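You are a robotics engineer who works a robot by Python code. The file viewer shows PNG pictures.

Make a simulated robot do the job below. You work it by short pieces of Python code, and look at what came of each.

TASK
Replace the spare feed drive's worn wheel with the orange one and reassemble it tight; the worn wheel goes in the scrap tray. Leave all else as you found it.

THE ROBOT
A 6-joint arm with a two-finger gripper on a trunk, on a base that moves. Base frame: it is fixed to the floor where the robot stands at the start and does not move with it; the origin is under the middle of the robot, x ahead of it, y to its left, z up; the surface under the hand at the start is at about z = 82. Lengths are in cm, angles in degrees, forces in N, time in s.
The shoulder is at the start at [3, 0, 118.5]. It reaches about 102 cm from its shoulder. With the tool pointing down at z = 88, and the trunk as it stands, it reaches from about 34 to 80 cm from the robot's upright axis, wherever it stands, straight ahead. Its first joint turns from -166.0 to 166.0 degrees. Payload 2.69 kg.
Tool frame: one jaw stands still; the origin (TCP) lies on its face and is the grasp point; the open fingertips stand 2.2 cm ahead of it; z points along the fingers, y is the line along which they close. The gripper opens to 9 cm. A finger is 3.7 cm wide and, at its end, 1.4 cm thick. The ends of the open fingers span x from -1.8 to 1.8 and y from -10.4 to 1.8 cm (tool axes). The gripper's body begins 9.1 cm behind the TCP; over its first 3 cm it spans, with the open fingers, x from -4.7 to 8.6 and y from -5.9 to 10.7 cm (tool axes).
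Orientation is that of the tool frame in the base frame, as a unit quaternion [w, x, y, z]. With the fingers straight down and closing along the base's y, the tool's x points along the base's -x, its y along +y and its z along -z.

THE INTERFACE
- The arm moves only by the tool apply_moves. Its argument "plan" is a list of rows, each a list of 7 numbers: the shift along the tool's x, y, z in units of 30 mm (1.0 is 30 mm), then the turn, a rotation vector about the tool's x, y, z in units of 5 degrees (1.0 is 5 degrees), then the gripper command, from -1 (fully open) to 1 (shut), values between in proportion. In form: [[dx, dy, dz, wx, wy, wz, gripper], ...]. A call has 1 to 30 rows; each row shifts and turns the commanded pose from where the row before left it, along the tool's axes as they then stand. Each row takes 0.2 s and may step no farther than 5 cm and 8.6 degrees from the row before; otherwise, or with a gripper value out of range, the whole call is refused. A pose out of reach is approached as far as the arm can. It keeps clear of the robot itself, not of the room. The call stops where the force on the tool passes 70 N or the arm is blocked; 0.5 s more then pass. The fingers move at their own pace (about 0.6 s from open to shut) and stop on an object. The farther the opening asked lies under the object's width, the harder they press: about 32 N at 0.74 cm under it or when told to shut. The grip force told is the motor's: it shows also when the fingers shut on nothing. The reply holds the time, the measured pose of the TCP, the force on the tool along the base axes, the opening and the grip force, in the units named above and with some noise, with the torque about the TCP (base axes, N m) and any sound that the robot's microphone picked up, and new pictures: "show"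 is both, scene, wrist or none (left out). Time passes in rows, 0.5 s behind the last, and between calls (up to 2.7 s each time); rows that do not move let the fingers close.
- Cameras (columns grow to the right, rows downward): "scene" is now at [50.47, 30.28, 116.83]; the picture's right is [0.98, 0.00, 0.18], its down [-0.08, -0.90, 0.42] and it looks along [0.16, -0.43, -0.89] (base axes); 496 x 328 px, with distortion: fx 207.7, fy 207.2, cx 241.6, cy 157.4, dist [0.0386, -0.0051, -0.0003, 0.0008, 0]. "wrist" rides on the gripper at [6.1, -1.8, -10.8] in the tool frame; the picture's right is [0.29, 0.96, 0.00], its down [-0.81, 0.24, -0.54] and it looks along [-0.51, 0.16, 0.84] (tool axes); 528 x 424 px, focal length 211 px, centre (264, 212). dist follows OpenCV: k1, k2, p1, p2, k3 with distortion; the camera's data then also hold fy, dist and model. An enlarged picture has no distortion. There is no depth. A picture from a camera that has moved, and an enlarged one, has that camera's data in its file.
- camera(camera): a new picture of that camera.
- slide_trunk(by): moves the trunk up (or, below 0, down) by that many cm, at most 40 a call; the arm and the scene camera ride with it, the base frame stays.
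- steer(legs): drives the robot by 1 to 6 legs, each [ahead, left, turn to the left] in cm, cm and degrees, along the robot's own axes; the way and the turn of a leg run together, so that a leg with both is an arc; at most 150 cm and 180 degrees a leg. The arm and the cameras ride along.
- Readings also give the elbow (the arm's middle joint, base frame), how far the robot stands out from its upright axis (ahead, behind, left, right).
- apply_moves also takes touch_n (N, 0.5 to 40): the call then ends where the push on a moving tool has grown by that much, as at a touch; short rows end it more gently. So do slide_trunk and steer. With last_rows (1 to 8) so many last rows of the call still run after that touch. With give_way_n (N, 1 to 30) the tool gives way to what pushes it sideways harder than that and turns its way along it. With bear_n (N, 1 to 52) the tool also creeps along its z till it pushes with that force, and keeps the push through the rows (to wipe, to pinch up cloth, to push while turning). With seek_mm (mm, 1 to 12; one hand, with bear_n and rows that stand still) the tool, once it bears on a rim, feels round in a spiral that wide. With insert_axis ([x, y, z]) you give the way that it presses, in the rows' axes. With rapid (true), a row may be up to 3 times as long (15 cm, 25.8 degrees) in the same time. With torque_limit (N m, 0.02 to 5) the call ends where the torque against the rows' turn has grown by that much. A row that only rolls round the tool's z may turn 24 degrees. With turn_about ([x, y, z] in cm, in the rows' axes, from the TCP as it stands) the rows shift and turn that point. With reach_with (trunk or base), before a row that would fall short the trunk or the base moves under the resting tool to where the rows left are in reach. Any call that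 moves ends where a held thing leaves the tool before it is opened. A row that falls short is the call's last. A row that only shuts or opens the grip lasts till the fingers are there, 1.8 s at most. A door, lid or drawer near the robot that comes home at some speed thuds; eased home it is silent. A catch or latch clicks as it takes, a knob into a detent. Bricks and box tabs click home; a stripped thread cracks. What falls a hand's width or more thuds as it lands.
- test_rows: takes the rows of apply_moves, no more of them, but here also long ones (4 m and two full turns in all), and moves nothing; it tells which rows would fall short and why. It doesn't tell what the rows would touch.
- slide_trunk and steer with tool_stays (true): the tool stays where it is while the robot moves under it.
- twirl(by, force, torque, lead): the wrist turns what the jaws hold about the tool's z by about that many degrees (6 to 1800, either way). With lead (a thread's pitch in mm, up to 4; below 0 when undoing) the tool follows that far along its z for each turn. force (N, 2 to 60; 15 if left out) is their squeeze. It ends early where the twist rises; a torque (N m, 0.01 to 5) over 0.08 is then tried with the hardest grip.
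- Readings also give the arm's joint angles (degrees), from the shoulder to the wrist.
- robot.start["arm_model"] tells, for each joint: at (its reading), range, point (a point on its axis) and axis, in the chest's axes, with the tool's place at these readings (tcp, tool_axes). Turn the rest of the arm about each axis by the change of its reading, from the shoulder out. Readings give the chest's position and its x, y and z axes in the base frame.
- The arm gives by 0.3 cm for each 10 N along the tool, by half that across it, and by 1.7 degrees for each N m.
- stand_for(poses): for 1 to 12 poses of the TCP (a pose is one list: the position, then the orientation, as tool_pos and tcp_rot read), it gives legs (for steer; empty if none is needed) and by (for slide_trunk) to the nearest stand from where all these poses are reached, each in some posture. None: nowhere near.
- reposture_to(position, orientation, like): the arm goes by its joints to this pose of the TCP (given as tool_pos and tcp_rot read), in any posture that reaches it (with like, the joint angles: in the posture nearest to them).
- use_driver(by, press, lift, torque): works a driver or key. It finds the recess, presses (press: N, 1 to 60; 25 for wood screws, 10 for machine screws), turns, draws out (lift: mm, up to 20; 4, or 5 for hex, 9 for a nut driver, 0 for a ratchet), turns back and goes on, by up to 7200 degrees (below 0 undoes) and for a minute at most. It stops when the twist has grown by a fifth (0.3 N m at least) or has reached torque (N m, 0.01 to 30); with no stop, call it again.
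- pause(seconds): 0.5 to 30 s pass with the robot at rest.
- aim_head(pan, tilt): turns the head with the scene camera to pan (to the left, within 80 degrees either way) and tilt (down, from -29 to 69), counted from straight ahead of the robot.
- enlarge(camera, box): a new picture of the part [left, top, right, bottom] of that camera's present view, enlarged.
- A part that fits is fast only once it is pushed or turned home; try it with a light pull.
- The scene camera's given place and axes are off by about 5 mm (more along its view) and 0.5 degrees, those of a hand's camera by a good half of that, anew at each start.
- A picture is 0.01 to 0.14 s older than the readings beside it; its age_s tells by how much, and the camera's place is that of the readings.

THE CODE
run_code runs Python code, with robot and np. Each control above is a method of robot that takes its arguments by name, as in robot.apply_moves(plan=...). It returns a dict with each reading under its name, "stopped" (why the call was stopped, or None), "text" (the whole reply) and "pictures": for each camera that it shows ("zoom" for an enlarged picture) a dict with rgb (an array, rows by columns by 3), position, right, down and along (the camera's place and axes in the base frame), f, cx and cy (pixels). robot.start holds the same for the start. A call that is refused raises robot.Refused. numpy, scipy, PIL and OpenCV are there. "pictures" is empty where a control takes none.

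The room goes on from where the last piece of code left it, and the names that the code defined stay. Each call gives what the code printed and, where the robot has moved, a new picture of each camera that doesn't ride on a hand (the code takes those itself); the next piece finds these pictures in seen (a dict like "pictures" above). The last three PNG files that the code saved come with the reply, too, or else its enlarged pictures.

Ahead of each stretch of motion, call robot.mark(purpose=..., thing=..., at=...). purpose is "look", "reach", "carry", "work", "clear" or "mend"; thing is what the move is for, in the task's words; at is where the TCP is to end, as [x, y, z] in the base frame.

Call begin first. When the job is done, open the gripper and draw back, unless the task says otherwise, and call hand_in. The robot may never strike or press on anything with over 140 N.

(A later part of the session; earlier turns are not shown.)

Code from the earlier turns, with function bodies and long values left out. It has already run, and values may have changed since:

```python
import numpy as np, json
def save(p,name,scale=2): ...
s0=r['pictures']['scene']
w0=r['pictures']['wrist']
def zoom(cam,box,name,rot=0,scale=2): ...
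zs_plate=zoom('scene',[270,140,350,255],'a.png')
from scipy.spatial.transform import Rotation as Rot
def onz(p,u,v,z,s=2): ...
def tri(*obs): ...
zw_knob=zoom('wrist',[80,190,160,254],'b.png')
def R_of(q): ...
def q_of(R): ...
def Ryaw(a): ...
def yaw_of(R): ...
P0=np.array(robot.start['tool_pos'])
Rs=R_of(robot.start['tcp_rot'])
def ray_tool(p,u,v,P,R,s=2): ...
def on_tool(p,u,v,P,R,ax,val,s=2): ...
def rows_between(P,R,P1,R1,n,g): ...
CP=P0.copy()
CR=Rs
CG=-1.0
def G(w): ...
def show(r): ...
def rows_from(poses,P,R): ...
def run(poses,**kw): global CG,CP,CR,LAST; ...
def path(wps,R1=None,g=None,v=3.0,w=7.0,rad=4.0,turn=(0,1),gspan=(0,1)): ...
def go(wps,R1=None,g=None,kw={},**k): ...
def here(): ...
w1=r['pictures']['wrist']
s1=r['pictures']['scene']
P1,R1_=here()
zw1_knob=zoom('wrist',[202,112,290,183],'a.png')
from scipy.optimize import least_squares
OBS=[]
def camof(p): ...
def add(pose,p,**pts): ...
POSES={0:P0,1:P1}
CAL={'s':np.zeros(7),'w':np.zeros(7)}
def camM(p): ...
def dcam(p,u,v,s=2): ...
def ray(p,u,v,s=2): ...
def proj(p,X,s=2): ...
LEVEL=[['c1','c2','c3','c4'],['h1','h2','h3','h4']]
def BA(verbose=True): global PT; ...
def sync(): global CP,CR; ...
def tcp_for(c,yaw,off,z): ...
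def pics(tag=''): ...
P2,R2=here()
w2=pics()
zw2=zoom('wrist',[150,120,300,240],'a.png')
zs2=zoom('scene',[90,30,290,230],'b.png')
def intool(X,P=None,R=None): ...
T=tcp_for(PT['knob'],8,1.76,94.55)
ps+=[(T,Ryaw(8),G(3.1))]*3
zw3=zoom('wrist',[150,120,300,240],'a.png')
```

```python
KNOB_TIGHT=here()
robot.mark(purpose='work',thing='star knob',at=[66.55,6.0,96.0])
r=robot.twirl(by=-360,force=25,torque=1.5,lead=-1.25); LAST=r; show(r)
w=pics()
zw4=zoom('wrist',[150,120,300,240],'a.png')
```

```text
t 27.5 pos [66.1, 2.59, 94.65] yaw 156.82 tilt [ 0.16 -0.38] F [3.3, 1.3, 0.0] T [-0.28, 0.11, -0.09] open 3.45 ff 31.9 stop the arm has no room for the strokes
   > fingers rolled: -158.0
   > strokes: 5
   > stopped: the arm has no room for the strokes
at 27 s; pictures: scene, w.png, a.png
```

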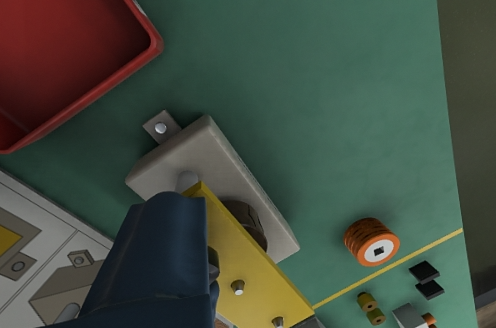

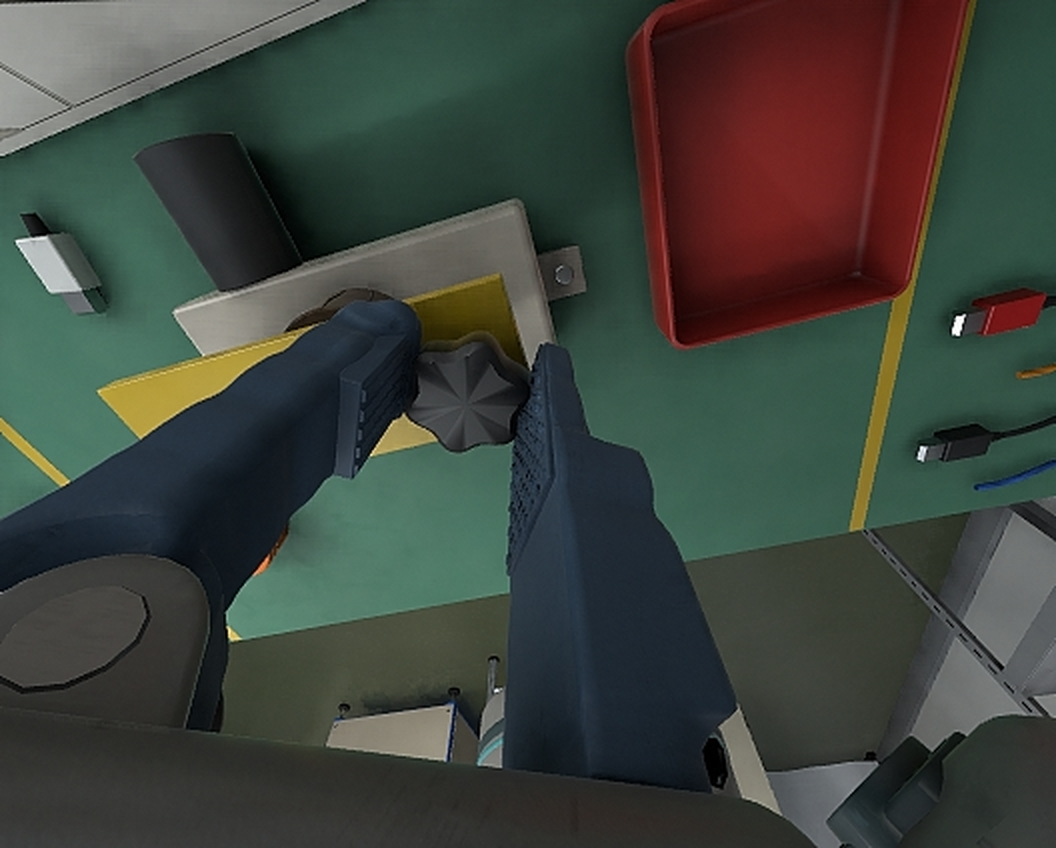

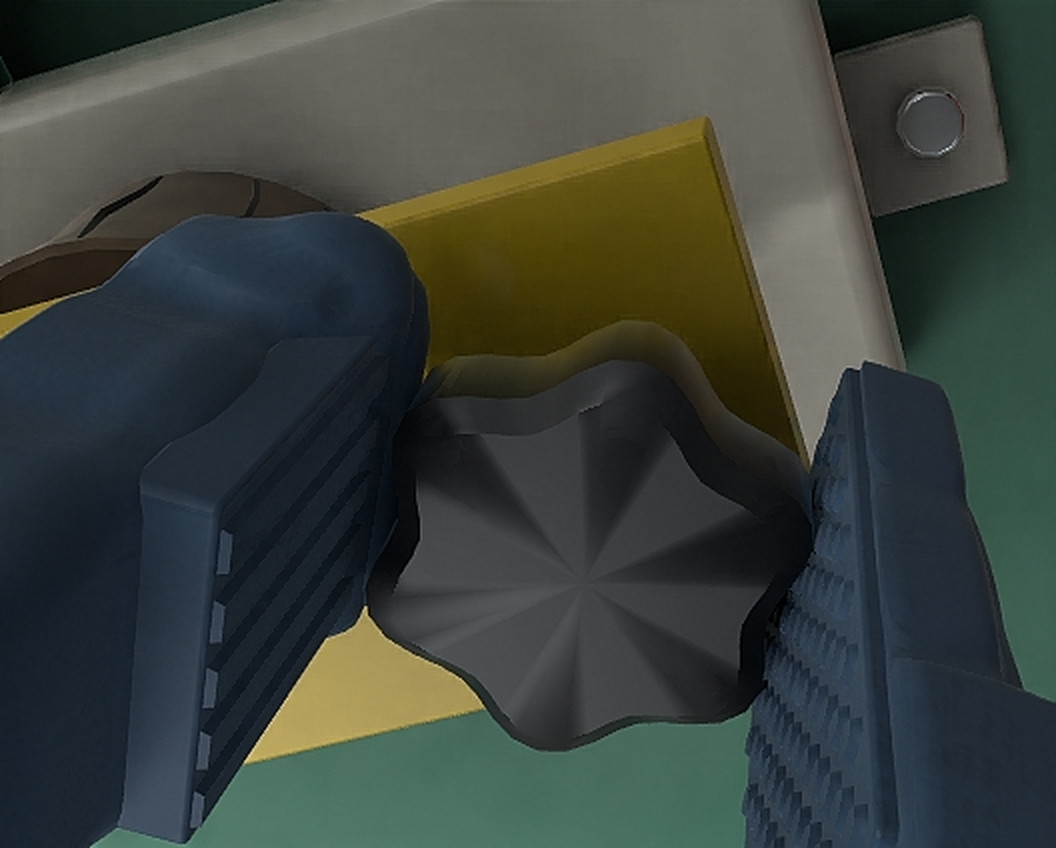

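```python
print(r['text'])
P4,R4=here(); POSES[4]=P4; w4=w
zs4=zoom('scene',[215,205,415,328],'a.png')
zs4b=zoom('scene',[120,95,260,215],'b.png')
zw4b=zoom('wrist',[0,90,160,220],'c.png')
```

```text
t: 27.5
tool_pos: [66.1, 2.59, 94.65]
tcp_rot: [0.003, 0.98, -0.201, 0.002]
wrist_force: [3.3, 1.3, 0.0]
wrist_torque: [-0.28, 0.11, -0.09]
opening: 3.45
finger_force: 31.9
joint angles: [-2.5, 49.0, 0.0, 85.4, -0.5, 45.2, -153.8]
elbow: [36.38, 1.74, 142.13]
trunk travel left (down, up): [-25.4, 28.6]
robot x, y, heading: [0.15, 0.08, -0.0]
stands out: [74.9, 27.0, 27.0, 27.0]
chest position: [0.59, -0.04, 118.56]
chest axes: [[1.0, -0.0001, -0.0045], [0.0001, 1.0, -0.0003], [0.0045, 0.0003, 1.0]]
head pan, tilt: [-10.4, 25.3]
fingers rolled: -158.0
strokes: 5
stopped: the arm has no room for the strokes
at 27 s; pictures: a.png, b.png, c.png
```

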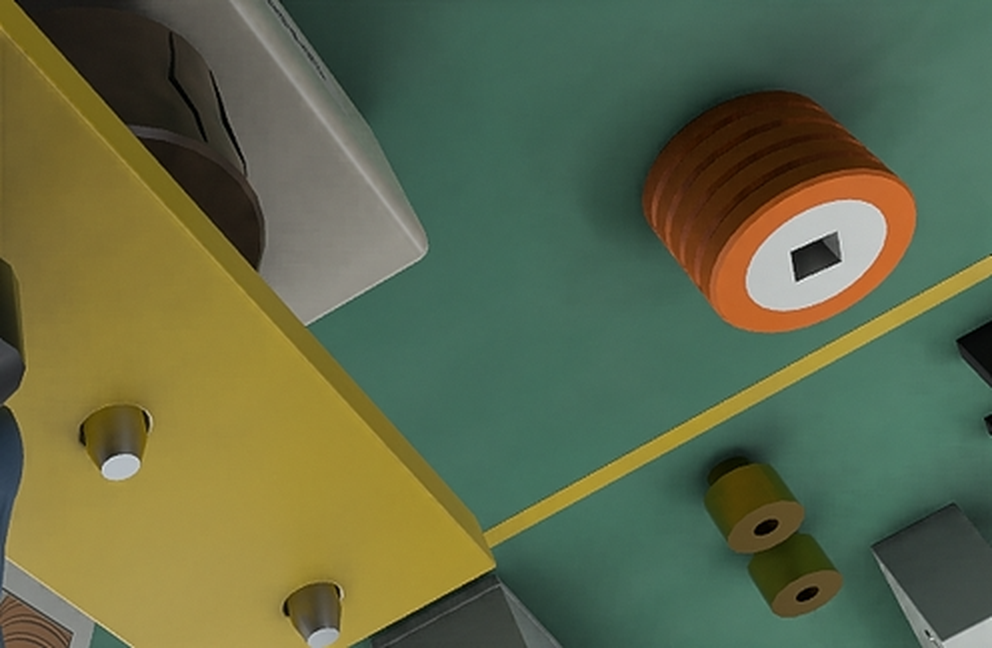

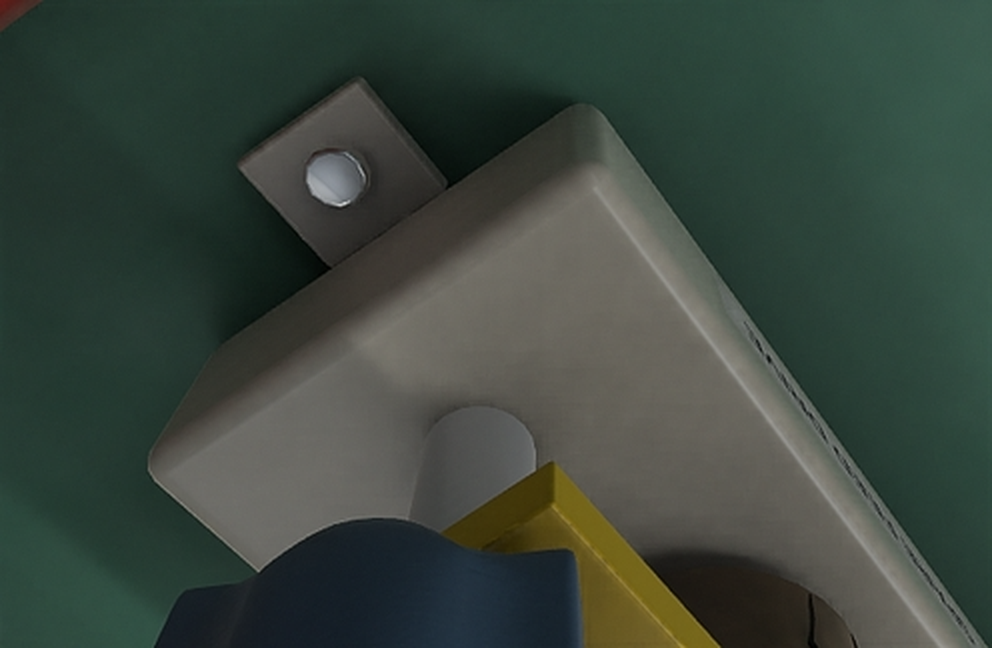

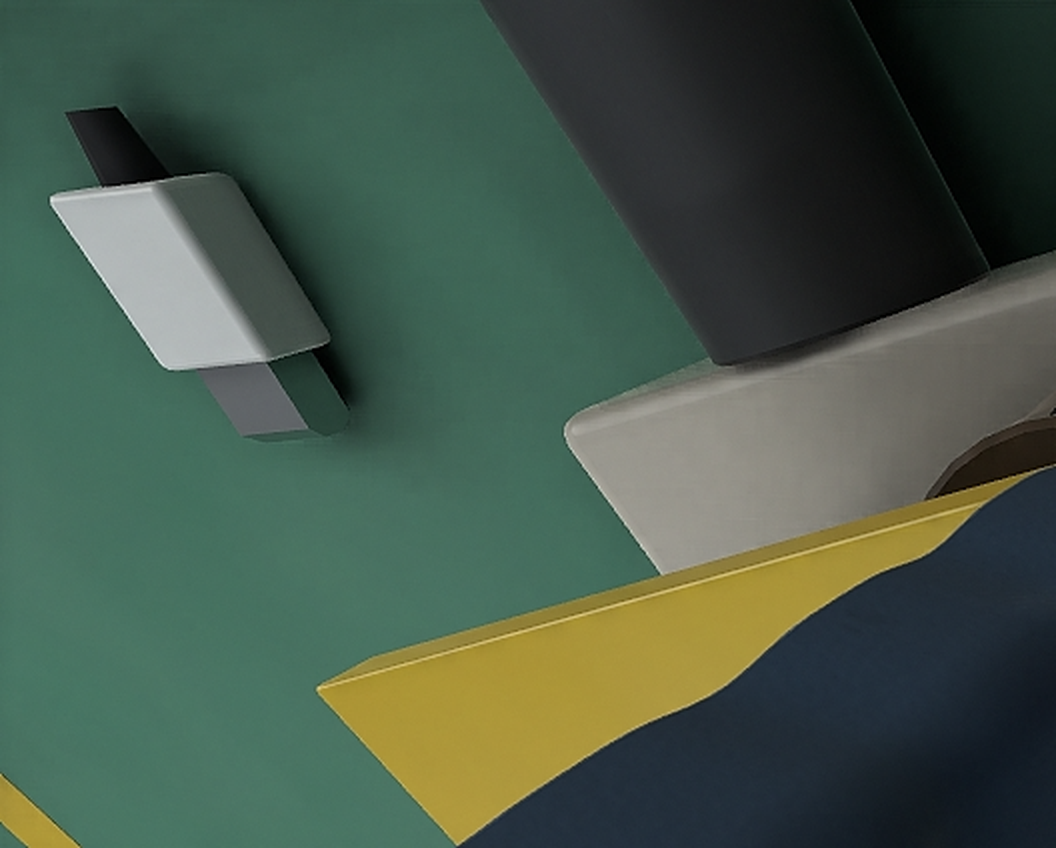

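```python
add(4,zs4,pinC=(121,466),pinL=(323,638),c1=(496,566),h1=(842,261),h2=(796,282),h3=(790,252),h4=(837,231))
add(4,zs4b,c3=(553,503),scr=(335,179))
add(4,zw4b,c2=(317,689))
add(4,zw4,c4=(706,138),scr=(930,123))
add(2,zw2,scr=(393,104)); add(1,zw1_knob,scr=(231,103))
def BA(verbose=True):
    global PT
    names=sorted({o[0] for o in OBS if sum(q[0]==o[0] for q in OBS)>1}); ps=sorted({(o[1],camof(o[2])) for o in OBS})
    ob=[(names.index(n),ps.index((k,camof(p))),camof(p),camM(p),np.array(p['position']),dcam(p,*uv),p['f']) for n,k,p,uv in OBS if n in names]
    X0=[tri(*[(o[2],*o[3]) for o in OBS if o[0]==n])[0] for n in names]
    x0=np.r_[CAL['s'],CAL['w'],np.zeros(6*len(ps)),np.ravel(X0)]
    I=np.array([o[0] for o in ob]);K=np.array([o[1] for o in ob]);CN=np.array([o[2]=='w' for o in ob]).astype(int)
    M=np.array([o[3] for o in ob]);O=np.array([o[4] for o in ob]);XY=np.array([o[5] for o in ob]);SG=np.hypot(0.5/np.array([o[6] for o in ob]),0.0006)
    SG=SG*np.array([2.0 if names[i][0]=='c' else 1 for i in I])
    def f(x):
        C=x[:14].reshape(2,7); D=x[14:14+6*len(ps)].reshape(-1,6); X=x[14+6*len(ps):].reshape(-1,3)
        RC=Rot.from_rotvec(C[:,3:6]).as_matrix()
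        Y=X[I]-O; Y=Y-D[K,:3]-np.cross(D[K,3:],Y)
        q=np.einsum('ni,nij->nj',np.einsum('ni,nij->nj',Y,M)-C[CN,:3],RC[CN])
        out=[((q[:,:2]/q[:,2:]*(1+C[CN,6:7])-XY)/SG[:,None]).ravel(),C[0]/[.3,.3,.5,.007,.007,.007,.004],C[1]/[.2,.2,.3,.005,.005,.005,.004],(D/[.035,.035,.035,.001,.001,.001]).ravel()]
        for L in LEVEL:
            zz=np.array([X[names.index(n),2] for n in L if n in names]); out.append((zz-zz.mean())/0.02)
        return np.concatenate(out)
    s=least_squares(f,x0); x=s.x; CAL['s']=x[:7]; CAL['w']=x[7:14]
    sd=np.sqrt(np.diag(np.linalg.inv(s.jac.T@s.jac)))
    X=x[14+6*len(ps):].reshape(-1,3); S=sd[14+6*len(ps):].reshape(-1,3); PT=dict(zip(names,X))
    if verbose:
        print('rms',np.sqrt(np.mean(s.fun[:2*len(ob)]**2)))
        for k,o in (('s',0),('w',7)): print(k,CAL[k][:3],np.degrees(CAL[k][3:6]),round(CAL[k][6],4),'sd',sd[o:o+3])
        for k,d in zip(ps,x[14:14+6*len(ps)].reshape(-1,6)): print(k,d[:3],np.degrees(d[3:]))
        for n,a,b in zip(names,X,S): print(n,a,b)
        for j,o in enumerate(ob):
            if np.abs(s.fun[2*j:2*j+2]).max()>2.5: print('outlier',names[o[0]],ps[o[1]],o[2],s.fun[2*j:2*j+2])
BA()
# knob rise: ray against the knob's vertical axis
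def on_axis(p,u,v,c,s=2):
    o,d=ray(p,u,v,s); t=np.dot(np.array(c[:2])-o[:2],d[:2])/np.dot(d[:2],d[:2]); return o+t*d
print(on_axis(zw3,585,573,PT['knob']),on_axis(zw4,584,583,PT['knob']))
print(on_tool(zw3,585,573,*KNOB_TIGHT,2,-0.07),on_tool(zw4,584,583,P4,R4,2,-0.07))
```

```text
rms 0.41807654642379977
s [ 0.056 -0.036  0.733] [-0.078 -0.563  0.257] -0.0009 sd [0.051 0.101 0.204]
w [ 0.068  0.023 -0.227] [0.265 0.046 0.034] 0.0026 sd [0.037 0.121 0.191]
(0, 's') [-0.007  0.012  0.005] [ 0.006 -0.007  0.008]
(0, 'w') [ 0.009 -0.026  0.005] [-0.021 -0.005  0.008]
(1, 's') [-0.009 -0.002  0.012] [0.004 0.02  0.003]
(1, 'w') [ 0.016  0.015 -0.003] [ 0.003 -0.017  0.008]
(2, 's') [-0.02   0.026 -0.008] [ 0.013  0.008 -0.005]
(2, 'w') [ 0.011 -0.025 -0.004] [-0.02   0.004 -0.022]
(4, 's') [-0.015  0.051 -0.013] [ 0.028 -0.001 -0.015]
(4, 'w') [ 0.016 -0.051  0.005] [-0.045 -0.01   0.007]
c1 [62.342 16.976 91.966] [0.034 0.042 0.225]
c2 [67.459 17.692 91.974] [0.036 0.042 0.225]
c3 [64.495  2.164 91.968] [0.025 0.025 0.226]
c4 [69.619  2.901 91.976] [0.027 0.027 0.226]
h1 [51.504 25.762 85.07 ] [0.046 0.046 0.228]
h2 [52.777 25.75  85.074] [0.045 0.045 0.228]
h3 [52.764 24.481 85.072] [0.043 0.044 0.227]
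h4 [51.493 24.497 85.073] [0.044 0.045 0.227]
k1 [81.799  2.024 86.609] [0.084 0.055 0.244]
k2 [82.385 -1.618 86.628] [0.092 0.067 0.246]
k3 [81.37   4.483 86.605] [0.078 0.049 0.242]
k4 [83.607 -7.937 86.408] [0.185 0.221 0.308]
knob [66.8    4.187 94.713] [0.022 0.023 0.225]
pinC [65.965  9.93  92.474] [0.021 0.023 0.225]
pinL [65.136 15.679 92.473] [0.026 0.029 0.225]
scr [67.397  0.337 82.793] [0.026 0.026 0.238]
[66.794  4.226 94.807] [66.832  4.266 94.77 ]
[-0.058 -1.842 -0.07 ] [-0.02  -1.828 -0.07 ]
at 27 s; pictures: none, as the robot has not moved
```

```python
KA=np.array([66.80,4.19])
def run_about(poses,ta,**kw):
    global CP,CR,CG,LAST
    ta=np.array(ta,float)
    rows=rows_from([(np.array(p)+R.apply(ta),R,g) for p,R,g in poses],CP+CR.apply(ta),CR)
    rows=[[0.0 if abs(x)<1e-7 else x for x in r] for r in rows]
    r=robot.apply_moves(plan=rows,turn_about=[float(x) for x in ta],**kw); LAST=r
    CG=poses[-1][2]
    if r['stopped']: sync()
    else: CP=np.array(poses[-1][0],float); CR=poses[-1][1]
    show(r); return r
def roll_poses(y0,y1,off,z0,z1,g,step=23.5):
    d=abs(y1-y0); n=int(np.ceil(d/step))+1
    wts=np.ones(n); wts[0]=wts[-1]=0.5; s=np.cumsum(wts)/wts.sum()
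    return [(tcp_for(KA,y0+(y1-y0)*u,off,z0+(z1-z0)*u),Ryaw(y0+(y1-y0)*u),g) for u in s]
OFF=1.82; OFFO=2.27
def rewind(y0,y1,z,grip=2.9):
    ps=[(CP.copy(),CR,G(4.5)),(tcp_for(KA,y0,OFFO,z),Ryaw(y0),G(4.5))]+roll_poses(y0,y1,OFFO,z,z,G(4.5))
    T=tcp_for(KA,y1,OFF,z); ps+=[(T,Ryaw(y1),G(3.9)),(T,Ryaw(y1),G(grip)),(T,Ryaw(y1),G(grip))]
    return run_about(ps,[0,-OFFO,0])
def stroke(y0,y1,dz,hold=2,step=23.5,**kw):
    ps=roll_poses(y0,y1,OFF,CP[2],CP[2]+dz,CG,step); ps+=[ps[-1]]*hold
    return run_about(ps,[0,-OFF,0],**kw)
sync(); CR=Ryaw(157); CG=1
robot.mark(purpose='work',thing='star knob',at=list(tcp_for(KA,157,OFF,94.8)))
r=rewind(157,-143,94.6)
zoom('wrist',[150,120,300,240],'b.png')
if not r['stopped'] and np.linalg.norm(r['wrist_force'])<15:
    r=stroke(-143,157,0.15)
zw5=zoom('wrist',[150,120,300,240],'a.png')
```

```text
Traceback (most recent call last):
  File "code19", line 27, in <module>
    r=rewind(157,-143,94.6)
  File "code19", line 21, in rewind
    return run_about(ps,[0,-OFFO,0])
  File "code19", line 8, in run_about
    r=robot.apply_moves(plan=rows,turn_about=[float(x) for x in ta],**kw); LAST=r
Refused: row 3 steps farther than a row can; nothing moved
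at 27 s; pictures: scene
```

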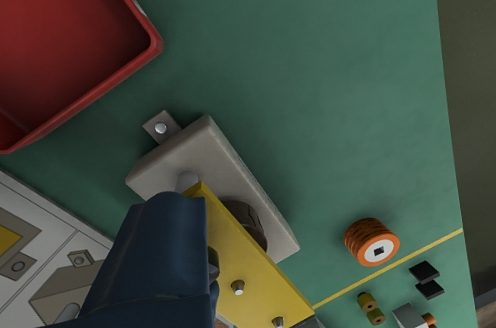

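```python
def rewind(y0,y1,z,grip=2.9):
    ps=[(CP.copy(),CR,G(4.5)),(tcp_for(KA,y0,OFFO,z),Ryaw(y0),G(4.5))]+roll_poses(y0,y1,OFFO,z,z,G(4.5),19)
    T=tcp_for(KA,y1,OFF,z); ps+=[(T,Ryaw(y1),G(4.0)),(T,Ryaw(y1),G(grip)),(T,Ryaw(y1),G(grip))]
    return run_about(ps,[0,-OFFO,0],rapid=True)
def stroke(y0,y1,dz,hold=2,step=17,**kw):
    ps=roll_poses(y0,y1,OFF,CP[2],CP[2]+dz,CG,step); ps+=[ps[-1]]*hold
    if step>8.6: kw['rapid']=True
    return run_about(ps,[0,-OFF,0],**kw)
robot.mark(purpose='work',thing='star knob',at=list(tcp_for(KA,157,OFF,94.8)))
r=rewind(157,-143,94.6)
zoom('wrist',[150,120,300,240],'b.png')
if not r['stopped'] and np.linalg.norm(r['wrist_force'])<15:
    r=stroke(-143,157,0.15)
zw5=zoom('wrist',[150,120,300,240],'a.png')
```

```text
t 32.6 pos [67.78, 2.86, 94.64] yaw -142.91 tilt [ 0.44 -0.22] F [-0.6, 1.6, -0.7] T [-0.02, -0.07, 0.05] open 3.45 ff 22.1 stop None
   > mean force: [-2.29, 1.68, 0.05]
   > joints allow a turn about the tool's z of: [20.0, -310.0]
t 36.9 pos [66.15, 2.68, 94.79] yaw 157.63 tilt [ 0.22 -0.04] F [0.0, 5.0, -0.2] T [0.07, 0.07, 0.0] open 3.45 ff 21.6 stop None
   > mean force: [0.07, 3.86, -0.16]
   > joints allow a turn about the tool's z of: [320.0, -10.0]
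at 37 s; pictures: scene, b.png, a.png
```

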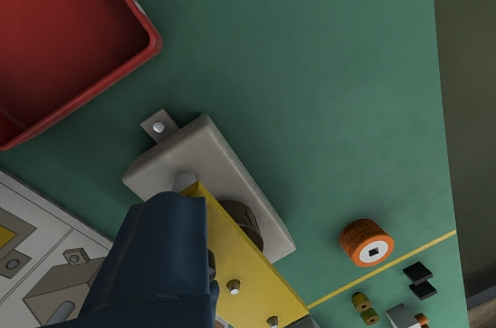

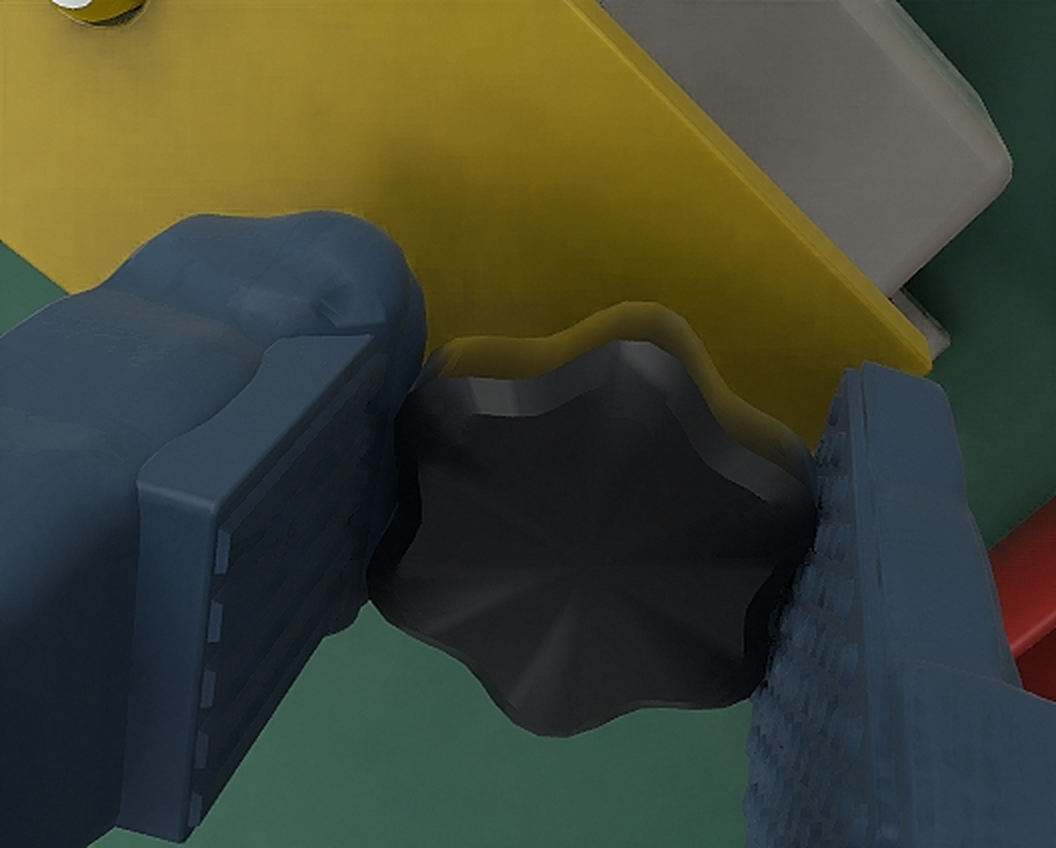

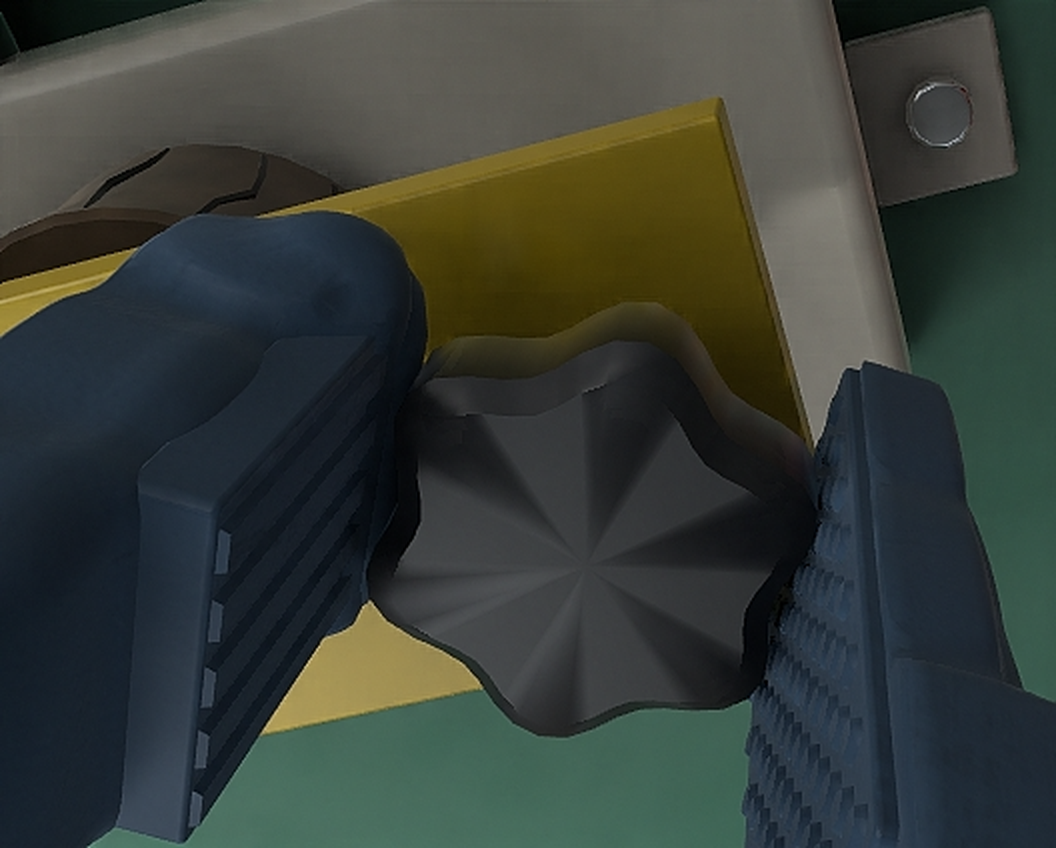

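```python
print(proj(zw5,PT['scr']),proj(zw5,PT['c4']),onz(zw5,939,114,PT['scr'][2])-PT['scr'],onz(zw5,717,117,PT['c4'][2])-PT['c4'])
print(onz(zw5,587,565,94.9))
def up(dz,hold=3,**kw):
    p=CP+[0,0,dz]; return run([(p,CR,CG)]*(1+hold),**kw)
r=up(0.2)
```

```text
[945.531 103.889] [723.172 101.997] [-0.133  0.102  0.   ] [-0.119  0.069  0.   ]
[66.774  4.233 94.9  ]
t 37.8 pos [66.15, 2.68, 94.79] yaw 157.63 tilt [ 0.22 -0.04] F [0.2, 4.9, -4.1] T [0.07, 0.04, -0.02] open 3.45 ff 22.1 stop None
   > mean force: [-0.02, 4.34, -4.21]
   > joints allow a turn about the tool's z of: [320.0, -10.0]
at 38 s; pictures: scene
```

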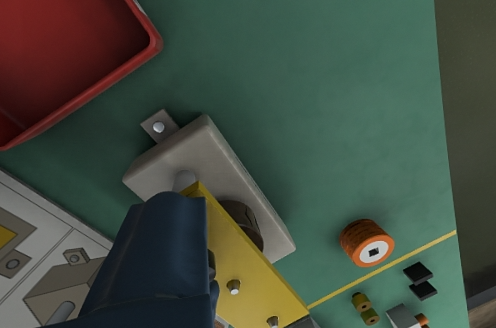

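```python
KA=np.array([66.78,4.25]); zk=94.75; turned=150+300
robot.mark(purpose='work',thing='star knob',at=list(tcp_for(KA,157,OFF,95.6)))
for i in range(3):
    r=rewind(157,-143,zk)
    if r['stopped'] or np.linalg.norm(r['wrist_force'])>15 or abs(r['opening']-3.45)>0.15: print('check'); break
    r=stroke(-143,157,0.38,hold=3); zk+=0.16; turned+=300
    if r['stopped'] or r['mean force'][2]>-1.8: print('free?'); break
print(turned,CP)
zw5=zoom('wrist',[150,120,300,240],'a.png')
```

```text
t 43.4 pos [67.75, 2.91, 94.66] yaw -142.91 tilt [ 0.36 -0.36] F [-2.9, 1.4, -0.3] T [-0.01, -0.08, 0.04] open 3.45 ff 22.2 stop None
   > mean force: [-1.67, 1.31, 0.17]
   > joints allow a turn about the tool's z of: [20.0, -310.0]
t 47.9 pos [66.12, 2.78, 94.79] yaw 157.51 tilt [ 0.11 -0.02] F [1.8, 4.2, -6.1] T [0.07, 0.03, 0.01] open 3.45 ff 22.0 stop None
   > mean force: [1.9, 3.14, -6.33]
   > joints allow a turn about the tool's z of: [320.0, -10.0]
t 53.5 pos [67.96, 2.87, 94.91] yaw -142.66 tilt [ 0.26 -0.4 ] F [-3.8, 0.2, 0.3] T [0.0, -0.07, -0.01] open 3.45 ff 22.1 stop None
   > mean force: [-2.74, 0.84, -0.01]
   > joints allow a turn about the tool's z of: [20.0, -310.0]
t 58.0 pos [66.18, 2.79, 95.04] yaw 157.40 tilt [ 0.52 -0.34] F [1.5, 3.8, -5.4] T [0.06, 0.04, -0.04] open 3.45 ff 19.7 stop None
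   > mean force: [1.77, 2.7, -5.25]
   > joints allow a turn about the tool's z of: [320.0, -10.0]
t 63.6 pos [67.92, 2.84, 95.03] yaw -142.91 tilt [ 0.47 -0.33] F [-3.4, 2.3, 0.2] T [-0.03, -0.07, 0.09] open 3.45 ff 22.2 stop None
   > mean force: [-2.42, 2.42, 0.17]
   > joints allow a turn about the tool's z of: [20.0, -310.0]
t 68.1 pos [66.03, 2.71, 95.4] yaw 157.15 tilt [ 0.63 -0.36] F [-0.1, -0.1, -0.4] T [-0.02, 0.02, 0.0] open 3.45 ff 22.0 stop None
   > mean force: [0.16, -0.39, 0.11]
   > joints allow a turn about the tool's z of: [320.0, -10.0]
free?
1350 [66.069  2.575 95.45 ]
at 68 s; pictures: scene, a.png
```

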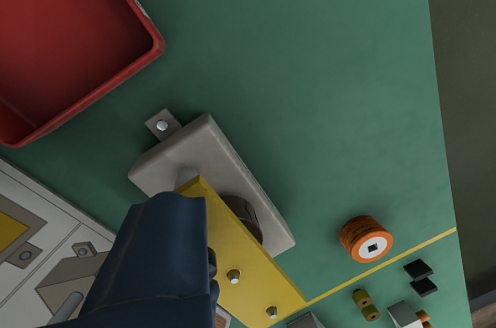

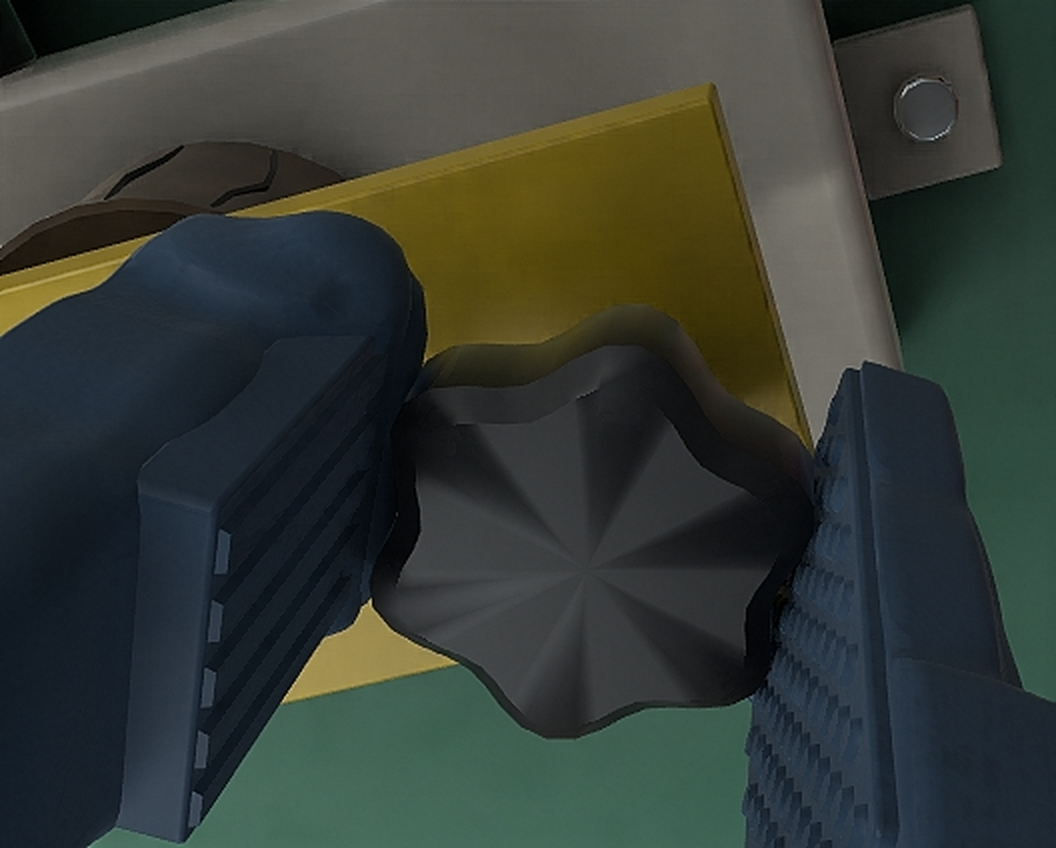

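```python
KNOB_FREE=here(); zw_knobheld=zw5
sync()
KS=np.array([55.0,-9.0])
T=tcp_for(KS,98,OFF,86.0)
robot.mark(purpose='carry',thing='star knob',at=list(tcp_for(KS,98,OFF,84.7)))
r=go([CP+[0,0,1.8]],CR,kw=dict(touch_n=8))
zoom('wrist',[150,120,300,240],'b.png')
if not r['stopped']:
    r=go([CP+[0,0,2.5],[57,-5,99],T+[0,0,7],T],Ryaw(98),turn=(0.08,0.8),v=3)
w=pics()
zw6=zoom('wrist',[150,120,300,240],'a.png')
```

```text
t 69.2 pos [66.13, 2.69, 97.27] yaw 157.04 tilt [ 0.65 -0.25] F [-0.3, -0.1, -0.1] T [-0.02, 0.01, 0.01] open 3.45 ff 22.1 stop None
   > joints allow a turn about the tool's z of: [320.0, -10.0]
t 72.7 pos [53.42, -9.58, 86.05] yaw 98.19 tilt [-0.26  0.23] F [0.0, 0.4, 0.5] T [0.0, -0.01, -0.01] open 3.45 ff 21.8 stop None
   > joints allow a turn about the tool's z of: [280.0, -60.0]
at 73 s; pictures: scene, b.png, w.png, a.png
```

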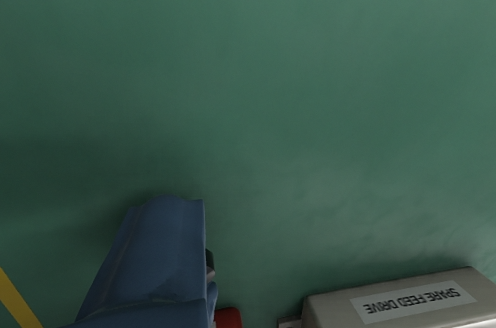

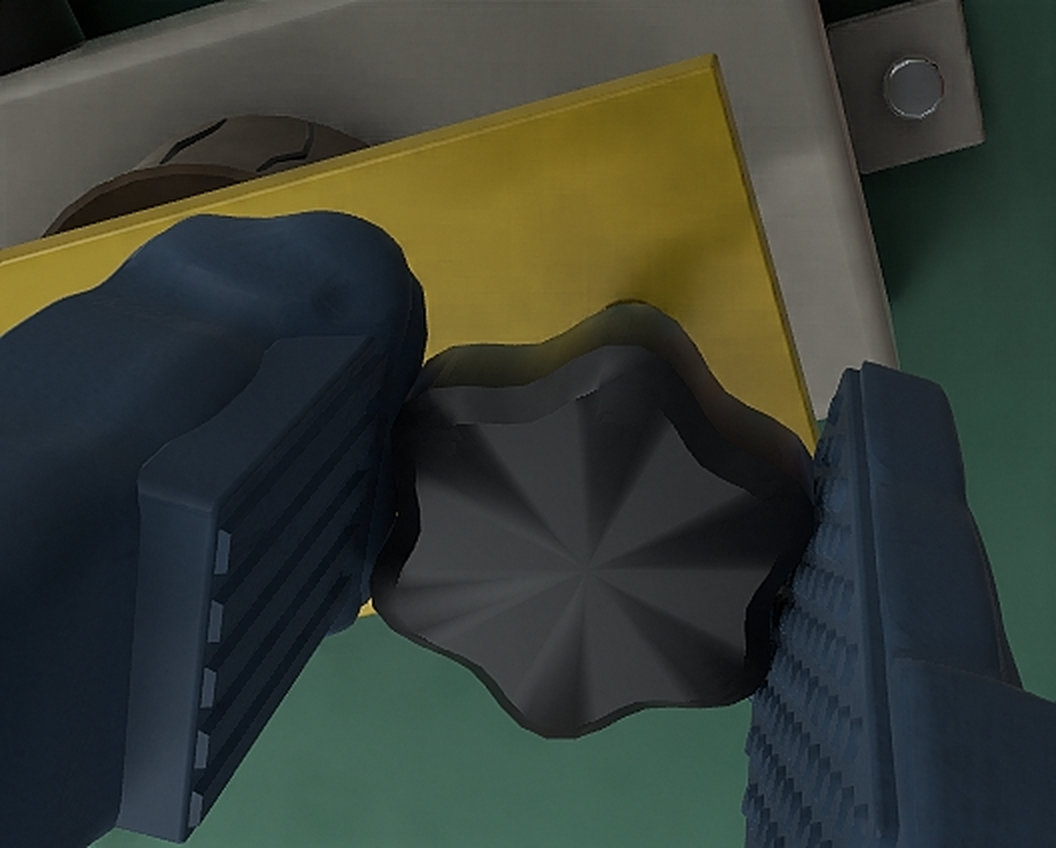

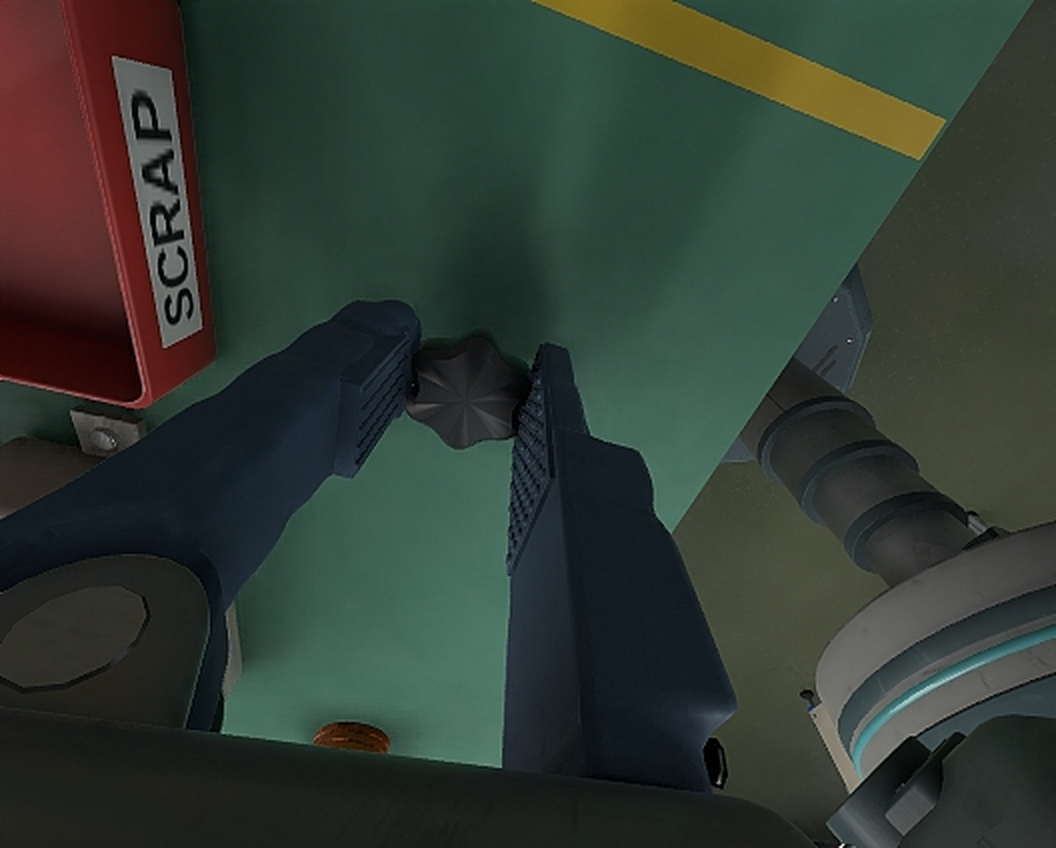

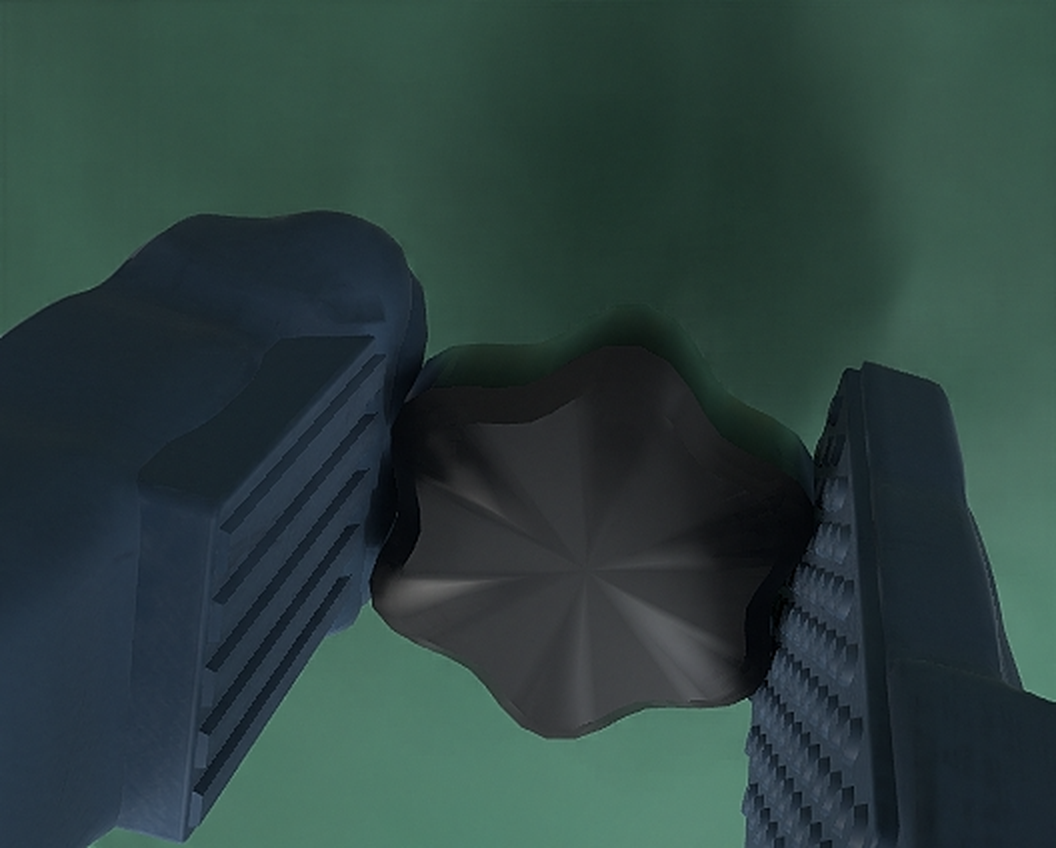

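```python
def down(dz,step=0.2,touch=2.5,**kw):
    n=int(np.ceil(abs(dz)/step)); p=CP.copy()
    return run([(p-[0,0,dz*(i+1)/n],CR,CG) for i in range(n)],touch_n=touch,**kw)
r=down(2.0,0.15)
```

```text
t 75.5 pos [53.33, -9.48, 84.63] yaw 98.19 tilt [-0.26  0.23] F [0.4, -0.2, 0.8] T [-0.04, -0.03, 0.0] open 3.45 ff 22.0 stop stopped in row 12: the force on the tool changed by as much as was asked; the commanded pose now lies on the row's line, as far along as the tool got
   > joints allow a turn about the tool's z of: [280.0, -60.0]
   > stopped in row 12: the force on the tool changed by as much as was asked; the commanded pose now lies on the row's line, as far along as the tool got
at 76 s; pictures: scene
```

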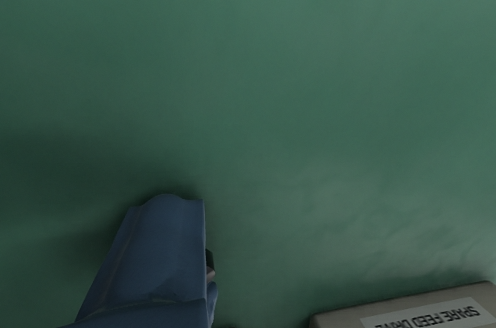

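```python
KNOB_SET=here()
CR=Ryaw(98)
robot.mark(purpose='clear',thing='star knob',at=list(CP+[0,0,5]))
p=CP+CR.apply([0,0.4,0])
r=run([(CP.copy(),CR,G(4.5)),(p,CR,G(4.5))])
zw7=zoom('wrist',[150,120,300,240],'b.png')
PC=(PT['c1']+PT['c2']+PT['c3']+PT['c4'])/4; d=PT['pinL']-PT['knob']; DY=np.degrees(np.arctan2(-d[0],d[1])); print(PC,DY)
T=tcp_for(PC,90+DY,3.2,98.5)
robot.mark(purpose='reach',thing='yellow plate',at=list(tcp_for(PC,90+DY,2.7,93.2)))
r=go([CP+[0,0,13],T+[-3,-4,1.5],T],Ryaw(90+DY),G(6.6),gspan=(0.25,0.7),rad=7)
P8,R8=here(); POSES[8]=P8
w8=pics()
zs8=zoom('scene',[40,100,400,300],'a.png')
```

```text
t 76.7 pos [52.91, -9.6, 84.68] yaw 98.19 tilt [-0.26  0.23] F [0.0, 0.3, 0.2] T [0.0, 0.02, 0.03] open 4.44 ff 0.1 stop None
   > joints allow a turn about the tool's z of: [280.0, -60.0]
[65.979  9.933 91.971] 8.235041999504547
t 80.3 pos [62.78, 9.61, 98.55] yaw 98.03 tilt [-0.15 -0.17] F [0.4, 0.1, 0.1] T [0.01, -0.01, -0.01] open 6.55 ff 0.1 stop None
   > joints allow a turn about the tool's z of: [260.0, -80.0]
at 80 s; pictures: scene, b.png, w.png, a.png
```

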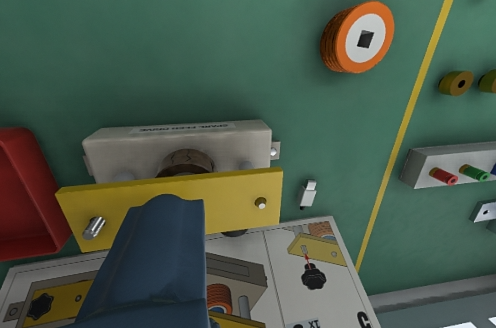

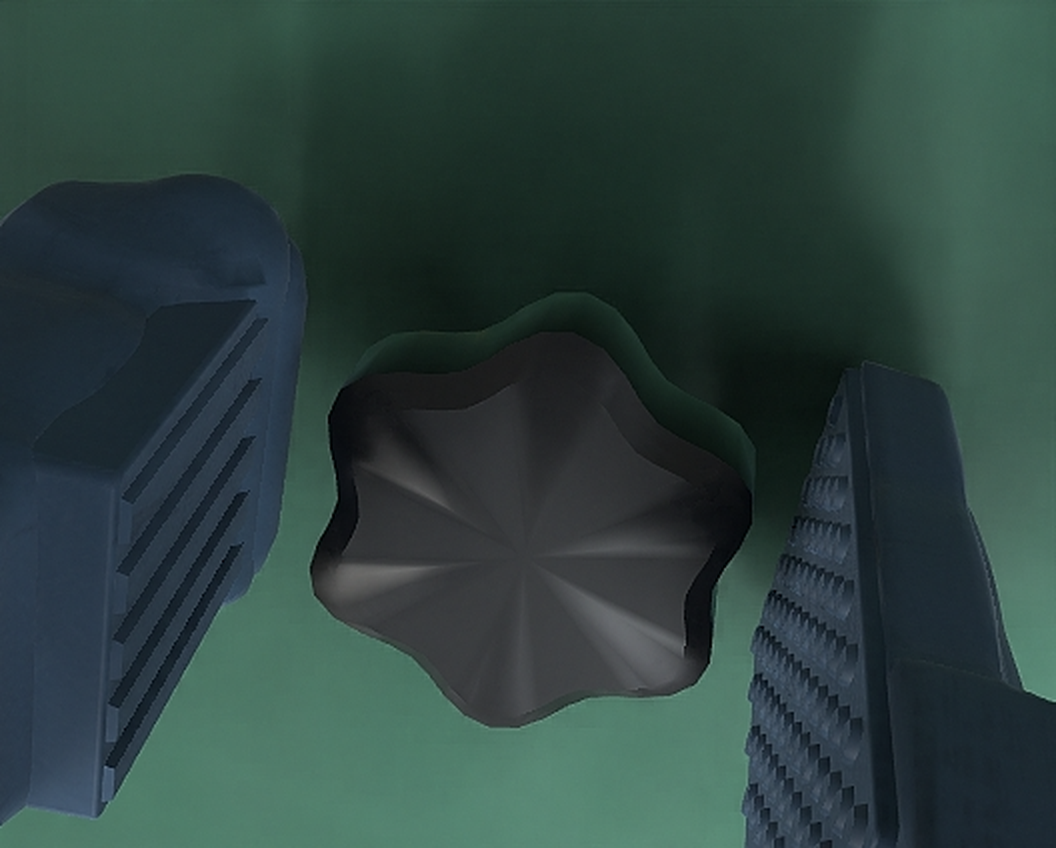

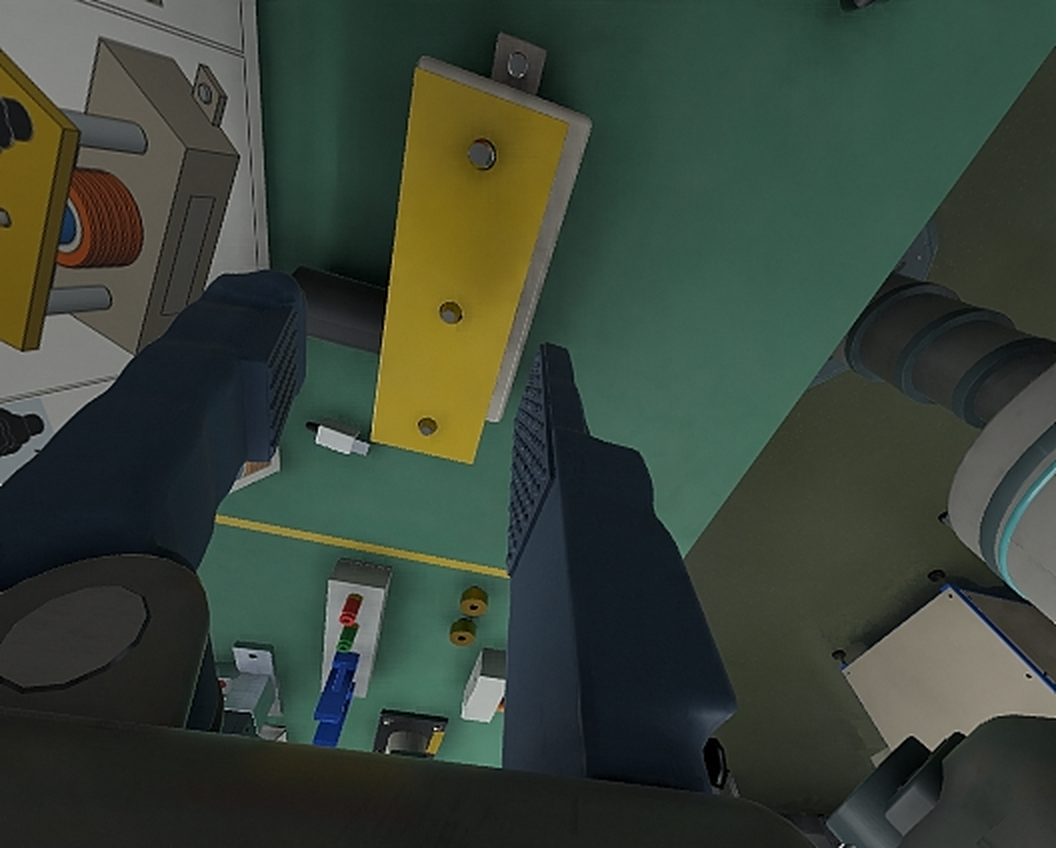

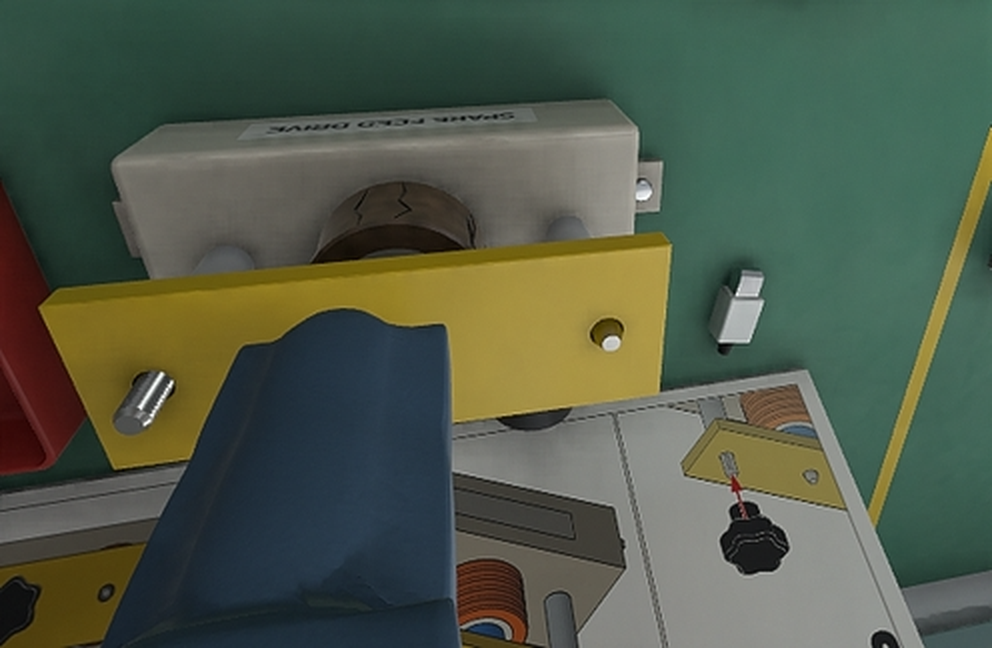

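```python
zw8=zoom('wrist',[165,15,315,240],'a.png')
zs8b=zoom('scene',[50,180,150,260],'b.png')
zn8=zoom('wrist',[85,125,180,235],'c.png')
```

```text
at 80 s; pictures: a.png, b.png, c.png
```

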